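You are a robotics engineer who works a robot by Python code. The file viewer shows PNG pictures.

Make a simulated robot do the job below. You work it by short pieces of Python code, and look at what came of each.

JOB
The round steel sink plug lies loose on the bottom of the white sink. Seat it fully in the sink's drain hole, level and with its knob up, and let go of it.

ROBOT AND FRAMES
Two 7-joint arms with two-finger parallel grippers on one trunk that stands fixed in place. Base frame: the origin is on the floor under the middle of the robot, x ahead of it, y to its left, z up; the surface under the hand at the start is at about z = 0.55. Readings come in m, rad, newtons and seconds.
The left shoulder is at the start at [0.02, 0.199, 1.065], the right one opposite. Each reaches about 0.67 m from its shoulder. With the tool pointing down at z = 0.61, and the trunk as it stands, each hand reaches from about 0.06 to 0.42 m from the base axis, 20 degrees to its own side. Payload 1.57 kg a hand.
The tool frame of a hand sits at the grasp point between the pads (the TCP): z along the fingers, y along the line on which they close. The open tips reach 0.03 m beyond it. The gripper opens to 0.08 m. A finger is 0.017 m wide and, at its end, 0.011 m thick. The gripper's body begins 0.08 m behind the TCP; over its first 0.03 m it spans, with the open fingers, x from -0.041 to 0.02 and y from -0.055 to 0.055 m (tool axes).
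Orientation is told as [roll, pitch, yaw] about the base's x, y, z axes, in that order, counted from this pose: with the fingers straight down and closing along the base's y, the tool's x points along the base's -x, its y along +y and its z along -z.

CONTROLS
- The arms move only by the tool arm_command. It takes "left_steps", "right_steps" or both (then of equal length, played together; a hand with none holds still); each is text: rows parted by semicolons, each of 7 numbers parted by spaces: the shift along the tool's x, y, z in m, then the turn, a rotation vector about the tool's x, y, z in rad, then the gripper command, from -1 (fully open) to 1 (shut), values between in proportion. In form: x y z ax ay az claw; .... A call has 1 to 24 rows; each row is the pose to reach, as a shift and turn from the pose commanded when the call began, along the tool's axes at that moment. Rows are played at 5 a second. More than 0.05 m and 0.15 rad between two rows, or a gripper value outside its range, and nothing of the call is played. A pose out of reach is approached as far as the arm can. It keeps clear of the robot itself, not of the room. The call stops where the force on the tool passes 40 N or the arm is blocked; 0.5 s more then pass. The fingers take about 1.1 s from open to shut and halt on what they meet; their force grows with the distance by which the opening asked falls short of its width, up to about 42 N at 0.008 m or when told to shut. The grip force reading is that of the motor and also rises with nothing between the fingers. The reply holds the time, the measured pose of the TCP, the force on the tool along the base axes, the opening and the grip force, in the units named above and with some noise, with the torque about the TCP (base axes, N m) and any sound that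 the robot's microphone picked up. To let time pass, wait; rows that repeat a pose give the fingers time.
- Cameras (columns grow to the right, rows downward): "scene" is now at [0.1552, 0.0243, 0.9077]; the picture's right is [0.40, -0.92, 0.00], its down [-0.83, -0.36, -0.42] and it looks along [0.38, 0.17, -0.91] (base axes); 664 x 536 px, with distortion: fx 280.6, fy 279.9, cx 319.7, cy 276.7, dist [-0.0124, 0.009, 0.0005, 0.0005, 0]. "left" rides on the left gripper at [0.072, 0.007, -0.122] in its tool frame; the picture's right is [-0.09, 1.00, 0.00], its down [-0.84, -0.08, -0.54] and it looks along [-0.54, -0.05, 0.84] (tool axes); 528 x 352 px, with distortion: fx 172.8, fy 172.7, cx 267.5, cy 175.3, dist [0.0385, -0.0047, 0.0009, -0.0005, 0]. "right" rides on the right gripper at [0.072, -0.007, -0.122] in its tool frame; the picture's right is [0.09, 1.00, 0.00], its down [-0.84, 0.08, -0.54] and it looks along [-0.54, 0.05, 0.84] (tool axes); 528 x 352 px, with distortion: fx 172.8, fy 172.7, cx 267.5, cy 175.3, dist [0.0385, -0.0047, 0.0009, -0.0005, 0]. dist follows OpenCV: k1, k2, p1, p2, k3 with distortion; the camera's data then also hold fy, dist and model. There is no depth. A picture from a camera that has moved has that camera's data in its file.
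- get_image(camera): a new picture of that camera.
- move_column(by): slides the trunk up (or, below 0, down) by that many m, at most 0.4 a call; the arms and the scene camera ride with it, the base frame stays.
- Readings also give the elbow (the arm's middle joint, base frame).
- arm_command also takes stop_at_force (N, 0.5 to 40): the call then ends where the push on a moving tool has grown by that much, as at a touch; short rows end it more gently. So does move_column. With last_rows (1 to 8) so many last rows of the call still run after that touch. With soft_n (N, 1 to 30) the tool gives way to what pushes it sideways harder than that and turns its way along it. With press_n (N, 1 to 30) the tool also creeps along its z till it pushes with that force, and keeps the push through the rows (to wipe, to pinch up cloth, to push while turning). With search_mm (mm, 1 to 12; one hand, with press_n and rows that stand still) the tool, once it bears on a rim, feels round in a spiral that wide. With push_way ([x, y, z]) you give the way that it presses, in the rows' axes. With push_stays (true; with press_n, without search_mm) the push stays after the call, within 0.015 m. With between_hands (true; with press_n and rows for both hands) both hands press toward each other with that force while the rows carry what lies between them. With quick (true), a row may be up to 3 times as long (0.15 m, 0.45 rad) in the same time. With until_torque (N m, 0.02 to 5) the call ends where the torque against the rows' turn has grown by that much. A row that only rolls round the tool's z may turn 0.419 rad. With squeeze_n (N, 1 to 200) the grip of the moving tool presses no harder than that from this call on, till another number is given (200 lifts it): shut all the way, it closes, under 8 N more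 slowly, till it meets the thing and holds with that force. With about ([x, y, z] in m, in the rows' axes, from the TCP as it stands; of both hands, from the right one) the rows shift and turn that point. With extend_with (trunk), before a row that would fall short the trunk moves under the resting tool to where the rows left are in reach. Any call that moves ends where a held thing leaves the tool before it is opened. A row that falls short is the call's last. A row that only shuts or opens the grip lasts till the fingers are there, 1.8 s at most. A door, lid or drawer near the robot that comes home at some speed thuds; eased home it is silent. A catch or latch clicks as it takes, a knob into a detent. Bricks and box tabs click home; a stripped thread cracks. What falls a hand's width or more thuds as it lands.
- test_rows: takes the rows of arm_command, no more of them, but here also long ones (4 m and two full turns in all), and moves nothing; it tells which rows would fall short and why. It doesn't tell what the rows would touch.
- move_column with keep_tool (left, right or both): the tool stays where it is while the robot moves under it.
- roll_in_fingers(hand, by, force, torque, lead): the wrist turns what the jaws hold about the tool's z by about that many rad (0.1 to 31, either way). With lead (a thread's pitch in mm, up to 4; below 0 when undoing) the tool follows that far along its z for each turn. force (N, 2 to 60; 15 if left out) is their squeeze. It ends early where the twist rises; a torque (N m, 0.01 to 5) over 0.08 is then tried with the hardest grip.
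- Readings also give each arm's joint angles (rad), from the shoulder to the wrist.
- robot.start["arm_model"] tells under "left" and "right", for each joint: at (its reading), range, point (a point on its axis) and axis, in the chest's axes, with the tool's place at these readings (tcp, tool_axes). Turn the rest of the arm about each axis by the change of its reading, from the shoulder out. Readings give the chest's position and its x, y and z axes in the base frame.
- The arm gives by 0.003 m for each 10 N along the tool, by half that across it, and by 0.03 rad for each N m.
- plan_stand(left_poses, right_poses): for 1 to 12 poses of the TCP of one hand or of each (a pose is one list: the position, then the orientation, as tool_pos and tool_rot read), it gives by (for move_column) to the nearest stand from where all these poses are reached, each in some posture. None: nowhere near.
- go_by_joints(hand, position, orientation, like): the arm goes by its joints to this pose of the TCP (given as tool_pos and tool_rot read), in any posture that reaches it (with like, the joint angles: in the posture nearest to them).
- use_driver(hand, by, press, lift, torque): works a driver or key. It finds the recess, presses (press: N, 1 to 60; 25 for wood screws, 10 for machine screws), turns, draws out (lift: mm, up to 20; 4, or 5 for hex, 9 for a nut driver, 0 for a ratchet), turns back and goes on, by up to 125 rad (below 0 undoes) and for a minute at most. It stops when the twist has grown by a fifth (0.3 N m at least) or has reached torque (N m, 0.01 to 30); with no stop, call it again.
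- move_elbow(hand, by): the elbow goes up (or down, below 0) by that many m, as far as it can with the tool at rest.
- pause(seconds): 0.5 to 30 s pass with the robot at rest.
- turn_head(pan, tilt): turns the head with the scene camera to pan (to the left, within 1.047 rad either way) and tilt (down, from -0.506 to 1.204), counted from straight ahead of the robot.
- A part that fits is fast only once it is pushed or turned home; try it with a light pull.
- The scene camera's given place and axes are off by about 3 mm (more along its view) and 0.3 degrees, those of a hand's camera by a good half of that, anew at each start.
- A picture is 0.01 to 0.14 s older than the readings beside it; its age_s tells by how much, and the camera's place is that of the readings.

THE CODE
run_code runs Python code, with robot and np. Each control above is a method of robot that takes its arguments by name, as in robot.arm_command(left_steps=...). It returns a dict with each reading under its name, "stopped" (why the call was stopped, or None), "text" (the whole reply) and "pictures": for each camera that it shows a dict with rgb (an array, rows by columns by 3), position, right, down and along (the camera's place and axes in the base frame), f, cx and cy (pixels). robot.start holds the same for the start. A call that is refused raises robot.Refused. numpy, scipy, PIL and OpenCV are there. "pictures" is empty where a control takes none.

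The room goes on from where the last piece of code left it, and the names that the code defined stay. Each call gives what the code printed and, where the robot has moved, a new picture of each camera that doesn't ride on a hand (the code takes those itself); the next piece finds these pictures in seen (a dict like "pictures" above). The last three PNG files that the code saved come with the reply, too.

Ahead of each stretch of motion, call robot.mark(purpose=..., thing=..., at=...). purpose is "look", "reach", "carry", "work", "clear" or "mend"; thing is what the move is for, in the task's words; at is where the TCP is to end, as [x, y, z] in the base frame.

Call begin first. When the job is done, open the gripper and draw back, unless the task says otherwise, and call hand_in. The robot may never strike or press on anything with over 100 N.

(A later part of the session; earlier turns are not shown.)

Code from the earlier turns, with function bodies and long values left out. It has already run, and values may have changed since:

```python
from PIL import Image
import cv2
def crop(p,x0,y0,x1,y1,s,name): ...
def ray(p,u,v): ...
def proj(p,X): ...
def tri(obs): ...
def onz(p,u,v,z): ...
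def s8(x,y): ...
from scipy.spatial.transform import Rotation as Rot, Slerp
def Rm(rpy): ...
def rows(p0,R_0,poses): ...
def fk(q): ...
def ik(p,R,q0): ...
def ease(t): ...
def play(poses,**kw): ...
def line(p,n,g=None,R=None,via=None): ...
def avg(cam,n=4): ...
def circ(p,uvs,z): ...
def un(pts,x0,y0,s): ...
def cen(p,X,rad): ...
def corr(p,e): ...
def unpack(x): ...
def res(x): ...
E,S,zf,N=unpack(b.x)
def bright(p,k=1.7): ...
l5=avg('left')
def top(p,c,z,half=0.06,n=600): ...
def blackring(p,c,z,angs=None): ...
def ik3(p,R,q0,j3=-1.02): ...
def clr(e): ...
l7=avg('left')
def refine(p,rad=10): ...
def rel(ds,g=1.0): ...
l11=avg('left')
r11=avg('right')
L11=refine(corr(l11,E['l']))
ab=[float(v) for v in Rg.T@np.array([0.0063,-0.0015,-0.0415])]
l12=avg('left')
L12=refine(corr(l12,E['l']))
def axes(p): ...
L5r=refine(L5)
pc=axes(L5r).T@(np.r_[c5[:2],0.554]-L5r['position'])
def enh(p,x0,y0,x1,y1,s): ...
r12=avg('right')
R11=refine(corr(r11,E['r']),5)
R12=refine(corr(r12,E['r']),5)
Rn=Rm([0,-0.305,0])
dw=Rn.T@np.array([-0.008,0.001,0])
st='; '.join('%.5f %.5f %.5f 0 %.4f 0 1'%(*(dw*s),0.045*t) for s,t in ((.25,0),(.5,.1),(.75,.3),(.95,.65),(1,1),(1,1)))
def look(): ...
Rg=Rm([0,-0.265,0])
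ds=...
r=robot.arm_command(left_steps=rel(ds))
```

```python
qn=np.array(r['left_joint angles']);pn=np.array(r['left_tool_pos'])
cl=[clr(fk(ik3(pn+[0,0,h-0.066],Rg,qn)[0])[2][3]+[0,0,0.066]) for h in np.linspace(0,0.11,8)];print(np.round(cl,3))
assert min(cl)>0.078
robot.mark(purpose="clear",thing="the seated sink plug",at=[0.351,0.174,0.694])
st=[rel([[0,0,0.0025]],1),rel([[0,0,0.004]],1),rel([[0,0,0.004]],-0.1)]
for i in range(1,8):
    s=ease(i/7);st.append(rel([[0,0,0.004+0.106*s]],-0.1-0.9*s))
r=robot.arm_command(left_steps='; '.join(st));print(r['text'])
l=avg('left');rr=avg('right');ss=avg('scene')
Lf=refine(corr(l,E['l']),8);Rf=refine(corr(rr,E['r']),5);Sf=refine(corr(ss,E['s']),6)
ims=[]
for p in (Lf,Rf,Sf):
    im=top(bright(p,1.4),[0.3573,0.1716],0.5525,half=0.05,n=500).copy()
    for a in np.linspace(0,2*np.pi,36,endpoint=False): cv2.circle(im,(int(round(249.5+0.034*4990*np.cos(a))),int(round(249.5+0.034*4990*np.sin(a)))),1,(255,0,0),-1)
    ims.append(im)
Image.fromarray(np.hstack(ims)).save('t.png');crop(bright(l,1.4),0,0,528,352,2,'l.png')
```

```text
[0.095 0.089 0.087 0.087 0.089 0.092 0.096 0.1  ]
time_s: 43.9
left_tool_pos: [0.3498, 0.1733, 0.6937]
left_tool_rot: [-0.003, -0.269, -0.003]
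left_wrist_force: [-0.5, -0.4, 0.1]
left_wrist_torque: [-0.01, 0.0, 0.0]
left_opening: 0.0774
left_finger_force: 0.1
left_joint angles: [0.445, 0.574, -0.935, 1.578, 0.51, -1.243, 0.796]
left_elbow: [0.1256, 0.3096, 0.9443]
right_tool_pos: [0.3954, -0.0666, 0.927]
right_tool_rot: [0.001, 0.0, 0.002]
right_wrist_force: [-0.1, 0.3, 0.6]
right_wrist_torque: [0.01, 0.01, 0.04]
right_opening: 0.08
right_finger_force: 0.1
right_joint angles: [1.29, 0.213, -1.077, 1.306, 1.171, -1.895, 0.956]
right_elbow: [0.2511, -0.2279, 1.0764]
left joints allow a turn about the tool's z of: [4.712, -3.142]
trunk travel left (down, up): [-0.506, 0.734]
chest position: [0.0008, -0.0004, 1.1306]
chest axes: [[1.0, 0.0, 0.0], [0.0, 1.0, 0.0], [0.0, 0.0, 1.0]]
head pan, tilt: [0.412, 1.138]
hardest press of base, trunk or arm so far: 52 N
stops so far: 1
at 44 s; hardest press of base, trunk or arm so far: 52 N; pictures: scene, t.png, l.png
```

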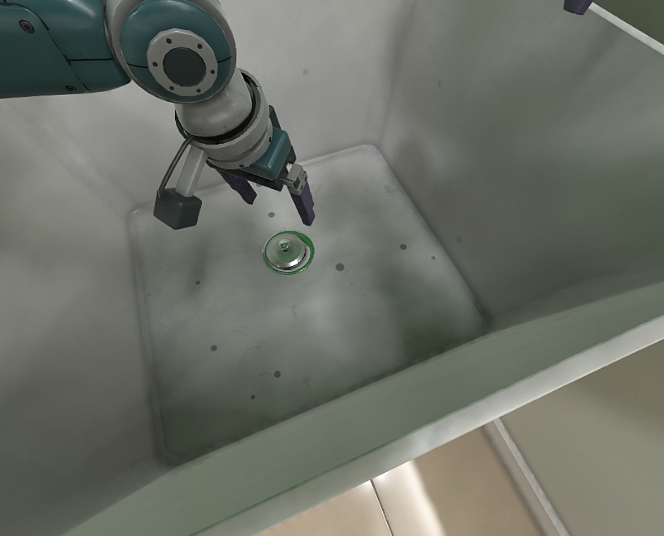

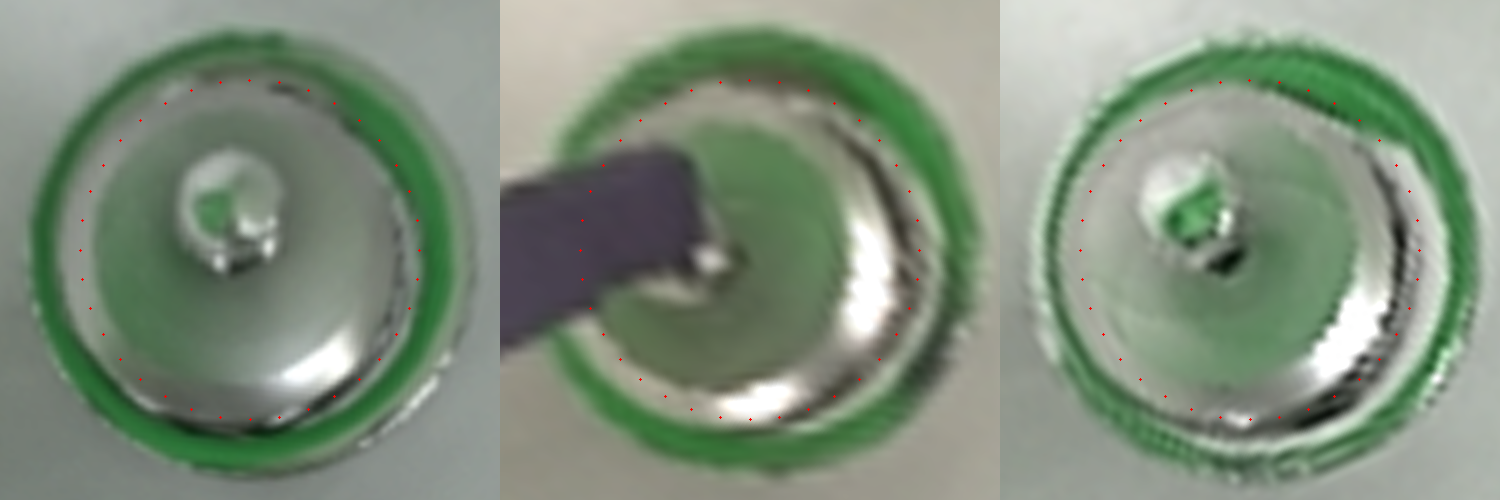

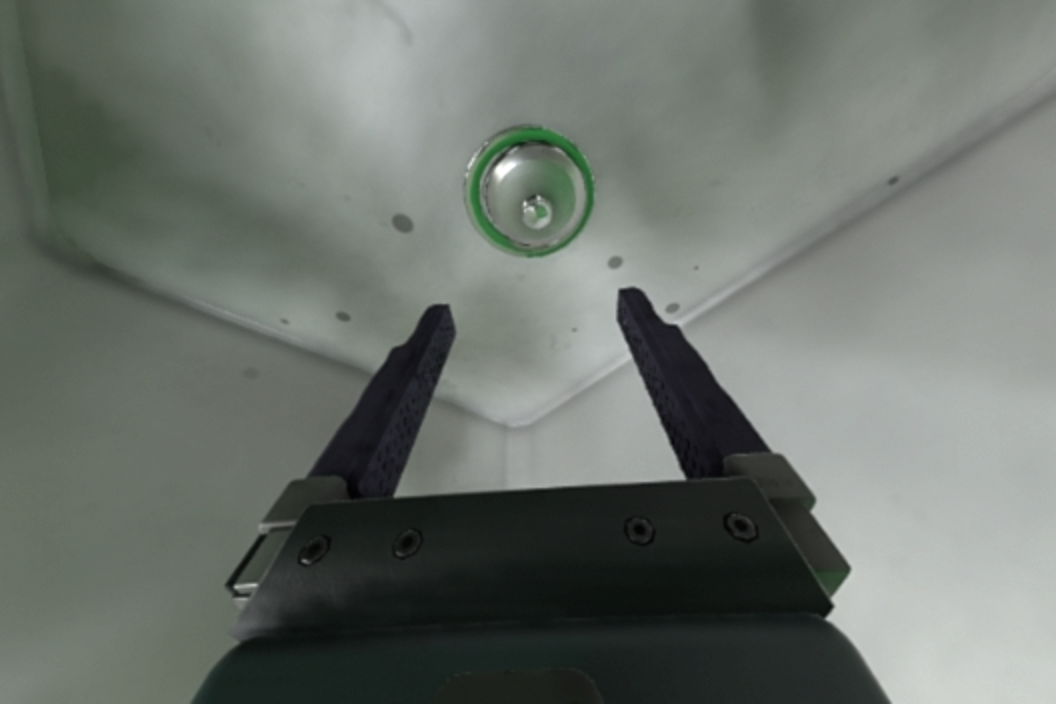

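```python
l_=avg('left');s_=avg('scene')
print('change',np.abs(l_['rgb'][62:130,230:300].astype(int)-l['rgb'][62:130,230:300]).mean())
Lf=refine(corr(l_,E['l']),8);Sf=refine(corr(s_,E['s']),6)
crop(bright(l_,1.5),225,55,305,135,12,'l.png');crop(bright(s_,1.2),255,222,320,282,16,'s.png')
def fromtop(x,y): return np.array([0.3573+(249.5-y)/4990,0.1716+(249.5-x)/4990,0.5525])
a=proj(Lf,fromtop(231,203))[0];b_=proj(Sf,fromtop(192,202))[0]
print(tri([(Lf,*a),(Sf,*b_)]),onz(Lf,*a,0.572),onz(Sf,*b_,0.572))
```

```text
change 2.5553221288515404
(array([0.3569, 0.1757, 0.5721]), [array([0. , 0.1]), array([-0. ,  0.1])]) [0.3568 0.1757 0.572 ] [0.3571 0.1758 0.572 ]
at 44 s; hardest press of base, trunk or arm so far: 52 N; pictures: l.png, s.png
```

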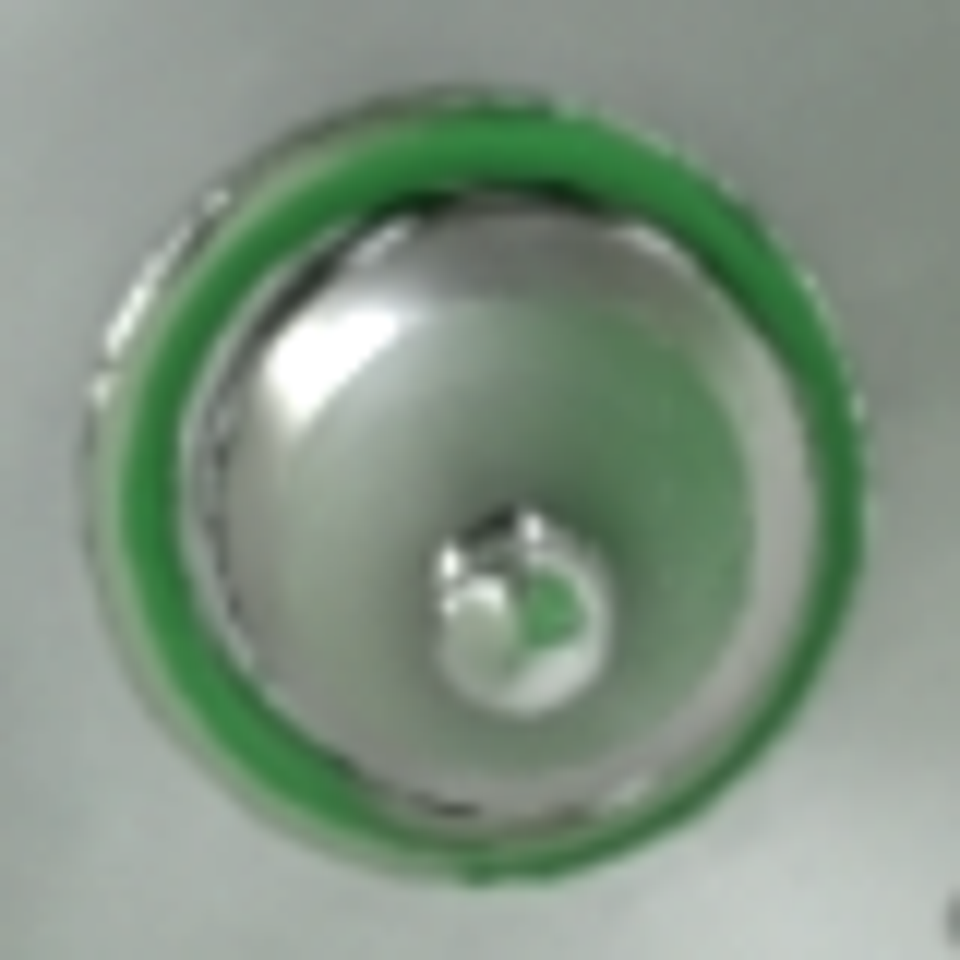

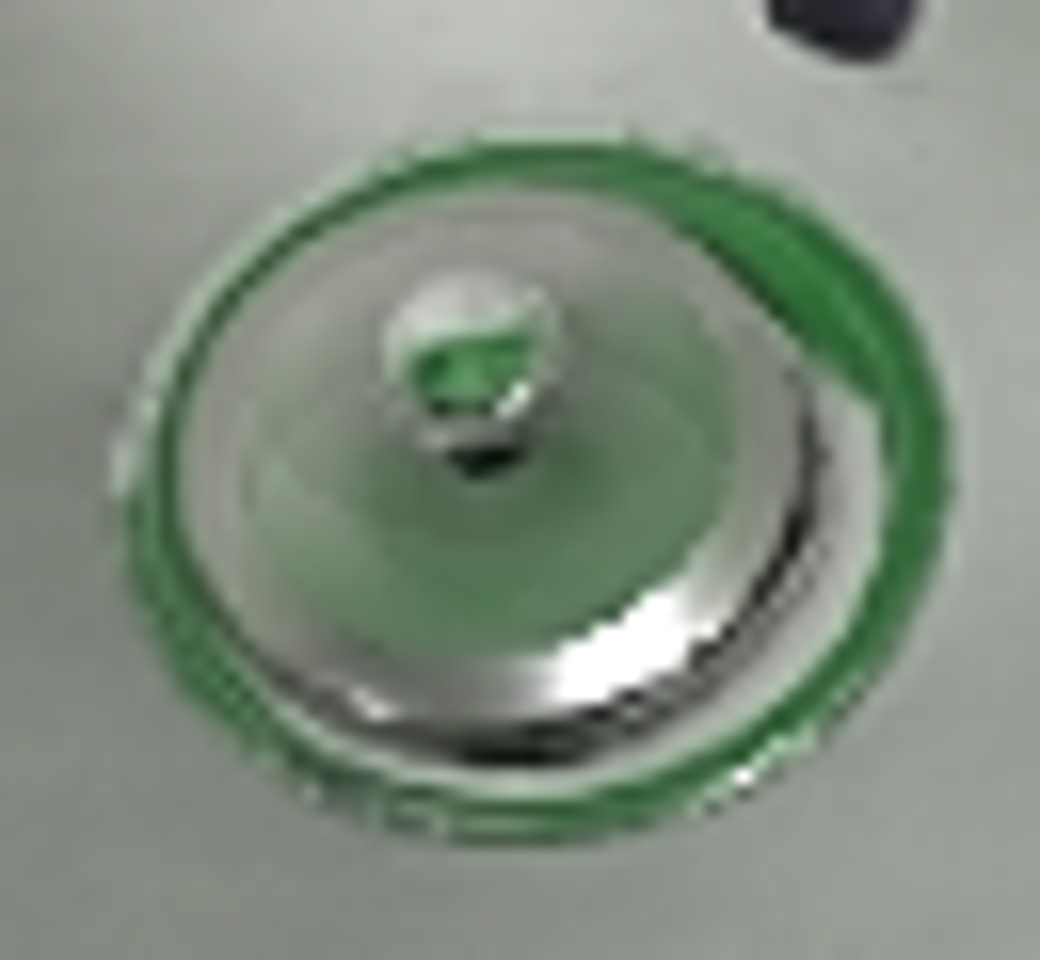

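```python
Rg=Rm([0,-0.267,0])
robot.mark(purpose="mend",thing="centre the sink plug in the drain hole by its knob",at=[0.351,0.1736,0.594])
st=[]
for i in range(1,9):
    s=ease(i/8);st.append(rel([[0.0012*s,0.0003*s,-0.0997*s]],-1+1.0*min(1,i/6)))
st.append(rel([[0.0012,0.0003,-0.0997]],1))
r=robot.arm_command(left_steps='; '.join(st),squeeze_n=7);print(r['text'])
L15,R15=look()
```

```text
time_s: 48.4
left_tool_pos: [0.3523, 0.1757, 0.5934]
left_tool_rot: [-0.004, -0.261, -0.001]
left_wrist_force: [-0.2, -0.4, -0.1]
left_wrist_torque: [0.02, 0.0, 0.01]
left_opening: 0.0201
left_finger_force: 8.5
left_joint angles: [0.45, 0.321, -0.977, 0.929, 0.471, -0.822, 0.639]
left_elbow: [0.1352, 0.2552, 0.9265]
right_tool_pos: [0.3954, -0.0666, 0.9269]
right_tool_rot: [0.001, 0.0, 0.002]
right_wrist_force: [0.4, 1.2, -0.3]
right_wrist_torque: [0.0, -0.02, 0.02]
right_opening: 0.08
right_finger_force: 0.1
right_joint angles: [1.29, 0.213, -1.077, 1.306, 1.171, -1.895, 0.956]
right_elbow: [0.2511, -0.2279, 1.0764]
left joints allow a turn about the tool's z of: [4.538, -3.142]
trunk travel left (down, up): [-0.506, 0.734]
chest position: [0.0008, -0.0004, 1.1306]
chest axes: [[1.0, 0.0, 0.0], [0.0, 1.0, 0.0], [0.0, 0.0, 1.0]]
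head pan, tilt: [0.412, 1.138]
hardest press of base, trunk or arm so far: 52 N
stops so far: 1
[0.359  0.1727 0.5549] [-0.002  -0.0313 -0.0012]
at 48 s; hardest press of base, trunk or arm so far: 52 N; pictures: scene, t.png, l.png
```

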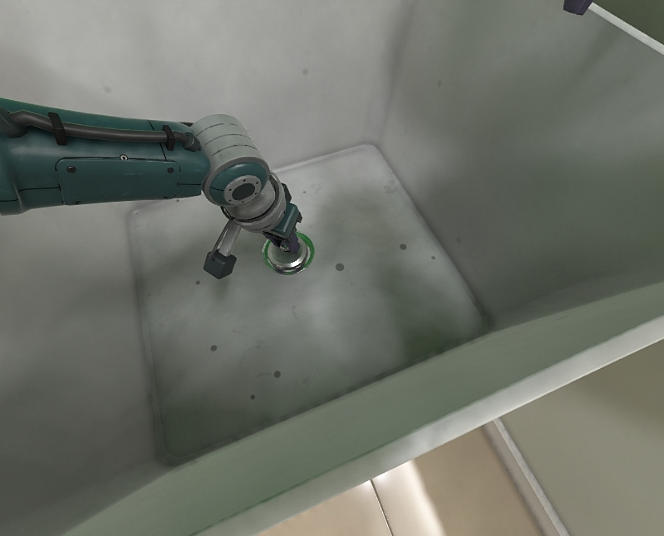

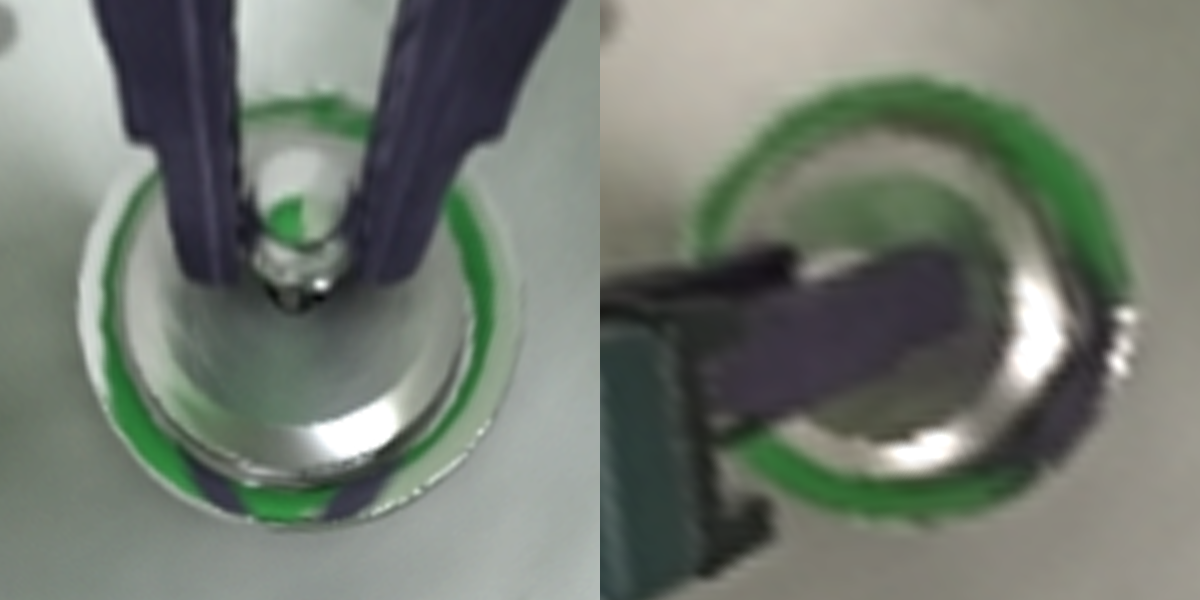

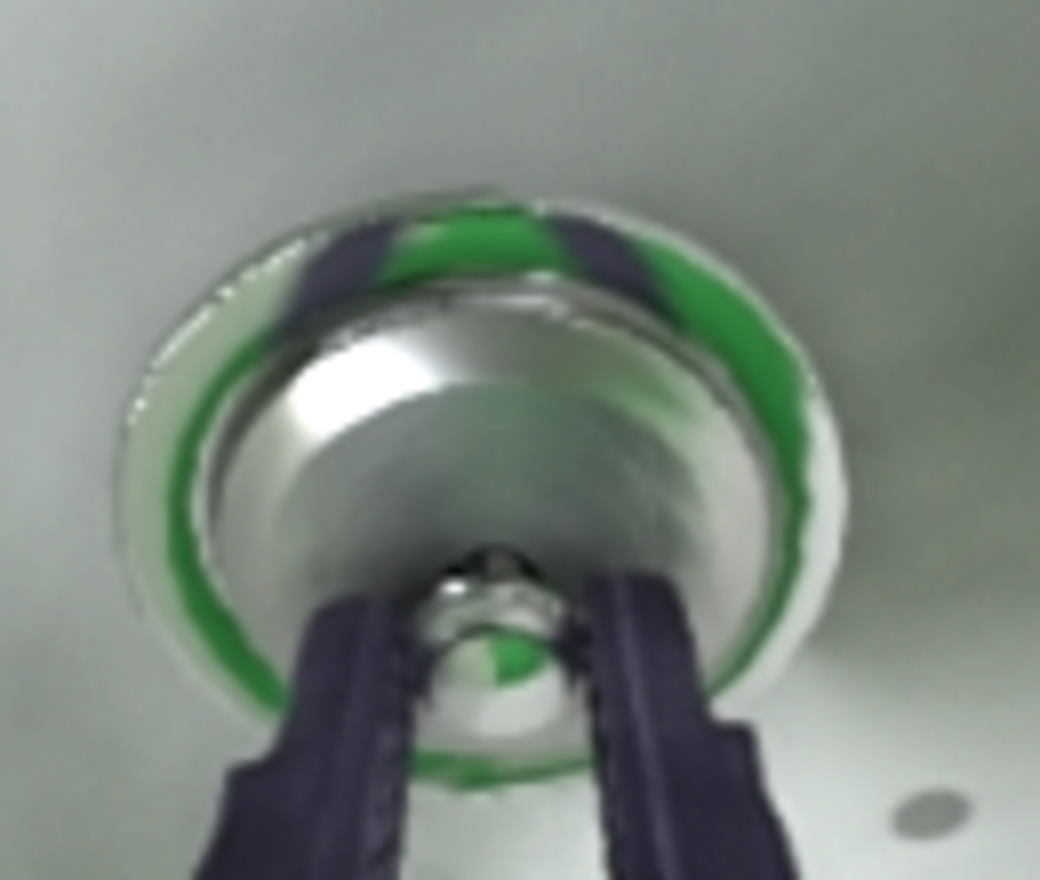

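```python
robot.mark(purpose="clear",thing="the seated sink plug",at=[0.353,0.1744,0.5934])
d=[0.0006,-0.0014,0]
r=robot.arm_command(left_steps='; '.join([rel([d],1),rel([d],1),rel([d],0.0)]));print(r['text'])
L16,R16=look()
```

```text
time_s: 49.6
left_tool_pos: [0.3519, 0.1734, 0.5924]
left_tool_rot: [-0.004, -0.261, -0.001]
left_wrist_force: [-0.2, -0.3, -0.1]
left_mean force: [-0.76, 0.35, 1.06]
left_wrist_torque: [-0.02, 0.0, 0.01]
left_opening: 0.0403
left_finger_force: 0.1
left_joint angles: [0.452, 0.314, -0.977, 0.92, 0.468, -0.819, 0.641]
left_elbow: [0.1367, 0.2533, 0.9271]
right_tool_pos: [0.3955, -0.0664, 0.927]
right_tool_rot: [0.001, 0.0, 0.002]
right_wrist_force: [0.1, 0.6, 0.5]
right_mean force: [0.14, -0.04, 0.0]
right_wrist_torque: [-0.01, 0.0, 0.01]
right_opening: 0.08
right_finger_force: 0.0
right_joint angles: [1.29, 0.213, -1.077, 1.306, 1.171, -1.895, 0.956]
right_elbow: [0.2511, -0.2279, 1.0764]
left joints allow a turn about the tool's z of: [4.538, -3.142]
trunk travel left (down, up): [-0.506, 0.734]
chest position: [0.0008, -0.0003, 1.1306]
chest axes: [[1.0, 0.0, 0.0], [0.0, 1.0, 0.0001], [0.0, -0.0001, 1.0]]
head pan, tilt: [0.412, 1.138]
hardest press of base, trunk or arm so far: 52 N
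stops so far: 1
[0.3592 0.1706 0.554 ] [-0.003  -0.0343  0.    ]
at 50 s; hardest press of base, trunk or arm so far: 52 N; pictures: scene, t.png, l.png
```

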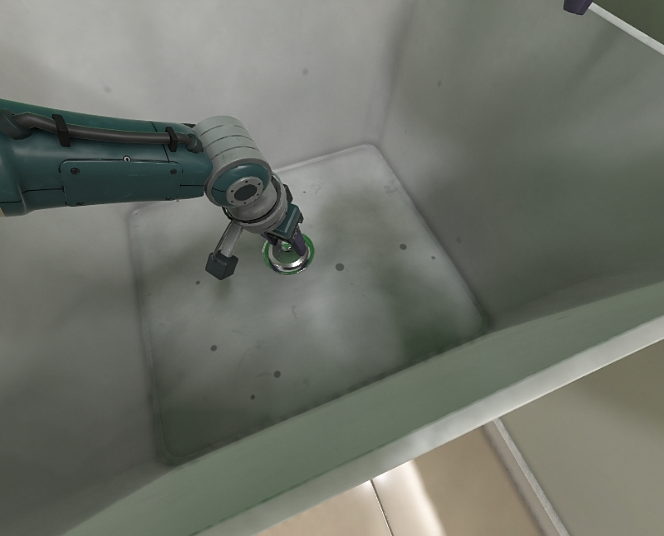

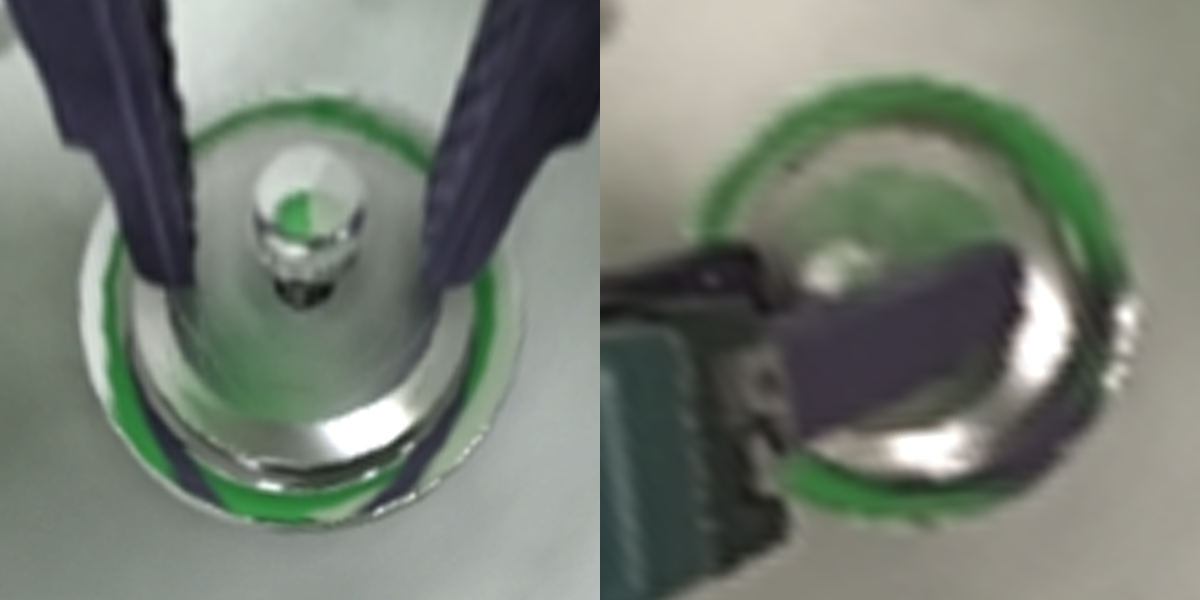

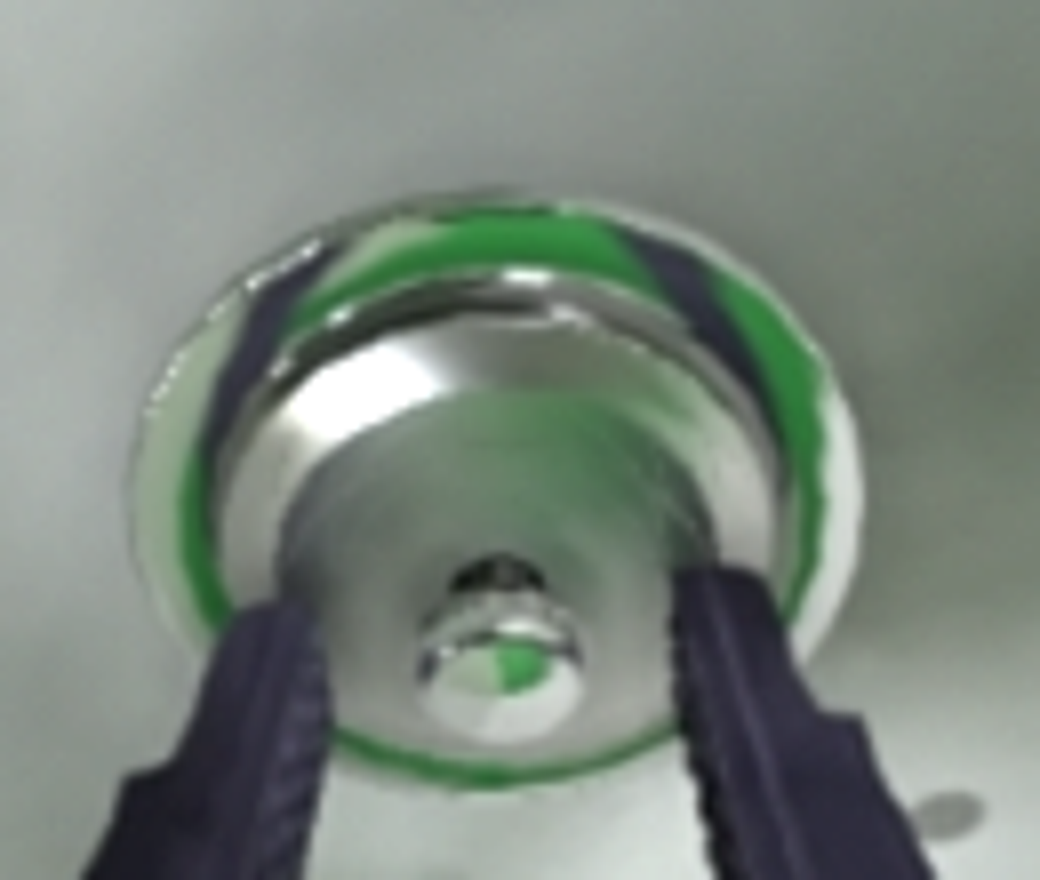

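```python
robot.mark(purpose="clear",thing="the seated sink plug",at=[0.352,0.173,0.712])
st=[rel([[0,0,0.12*ease(i/7)]],-ease(i/7)) for i in range(1,8)]
r=robot.arm_command(left_steps='; '.join(st));print(r['text'])
```

```text
time_s: 51.3
left_tool_pos: [0.3508, 0.173, 0.7147]
left_tool_rot: [-0.007, -0.261, -0.003]
left_wrist_force: [-0.2, 0.6, -0.7]
left_wrist_torque: [0.04, 0.02, 0.01]
left_opening: 0.0799
left_finger_force: 0.0
left_joint angles: [0.475, 0.6, -0.925, 1.653, 0.55, -1.318, 0.808]
left_elbow: [0.1292, 0.3186, 0.9522]
right_tool_pos: [0.3955, -0.0666, 0.9269]
right_tool_rot: [0.001, 0.0, 0.002]
right_wrist_force: [0.7, 1.0, -0.3]
right_wrist_torque: [-0.05, 0.01, 0.0]
right_opening: 0.08
right_finger_force: 0.1
right_joint angles: [1.292, 0.211, -1.077, 1.306, 1.173, -1.895, 0.956]
right_elbow: [0.2541, -0.2284, 1.0753]
left joints allow a turn about the tool's z of: [4.712, -3.142]
trunk travel left (down, up): [-0.506, 0.734]
chest position: [0.0008, -0.0004, 1.1301]
chest axes: [[1.0, 0.0, 0.0], [0.0, 1.0, 0.0], [0.0, 0.0, 1.0]]
head pan, tilt: [0.412, 1.138]
hardest press of base, trunk or arm so far: 52 N
stops so far: 1
at 51 s; hardest press of base, trunk or arm so far: 52 N; pictures: scene
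```

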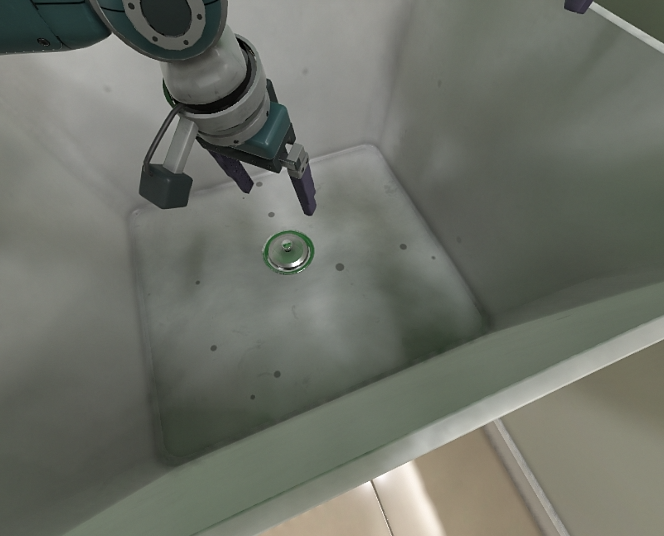

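```python
Lf=refine(corr(avg('left'),E['l']),8);Rf=refine(corr(avg('right'),E['r']),5);Sf=refine(corr(avg('scene'),E['s']),6)
ims=[]
for p in (Lf,Rf,Sf):
    im=top(bright(p,1.4),[0.3573,0.1716],0.5525,half=0.05,n=500).copy()
    for a in np.linspace(0,2*np.pi,36,endpoint=False): cv2.circle(im,(int(round(249.5+0.034*4990*np.cos(a))),int(round(249.5+0.034*4990*np.sin(a)))),1,(255,0,0),-1)
    ims.append(im)
Image.fromarray(np.hstack(ims)).save('t.png')
```

```text
at 51 s; hardest press of base, trunk or arm so far: 52 N; pictures: t.png
```

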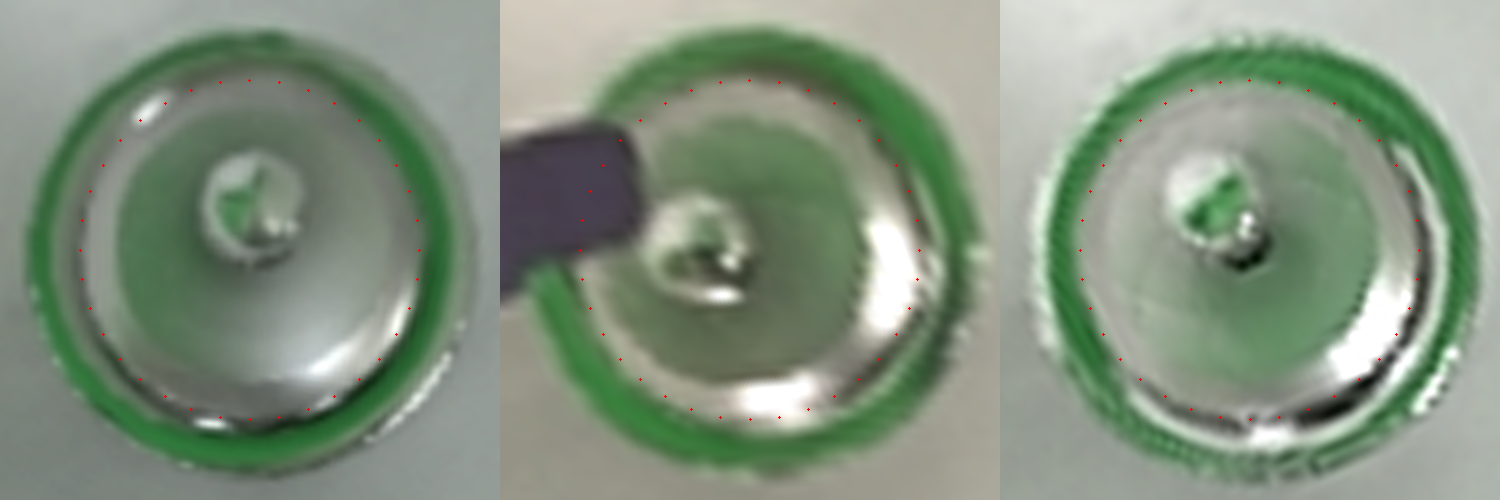

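Request:
hand_in()

```text
Handed in.
```

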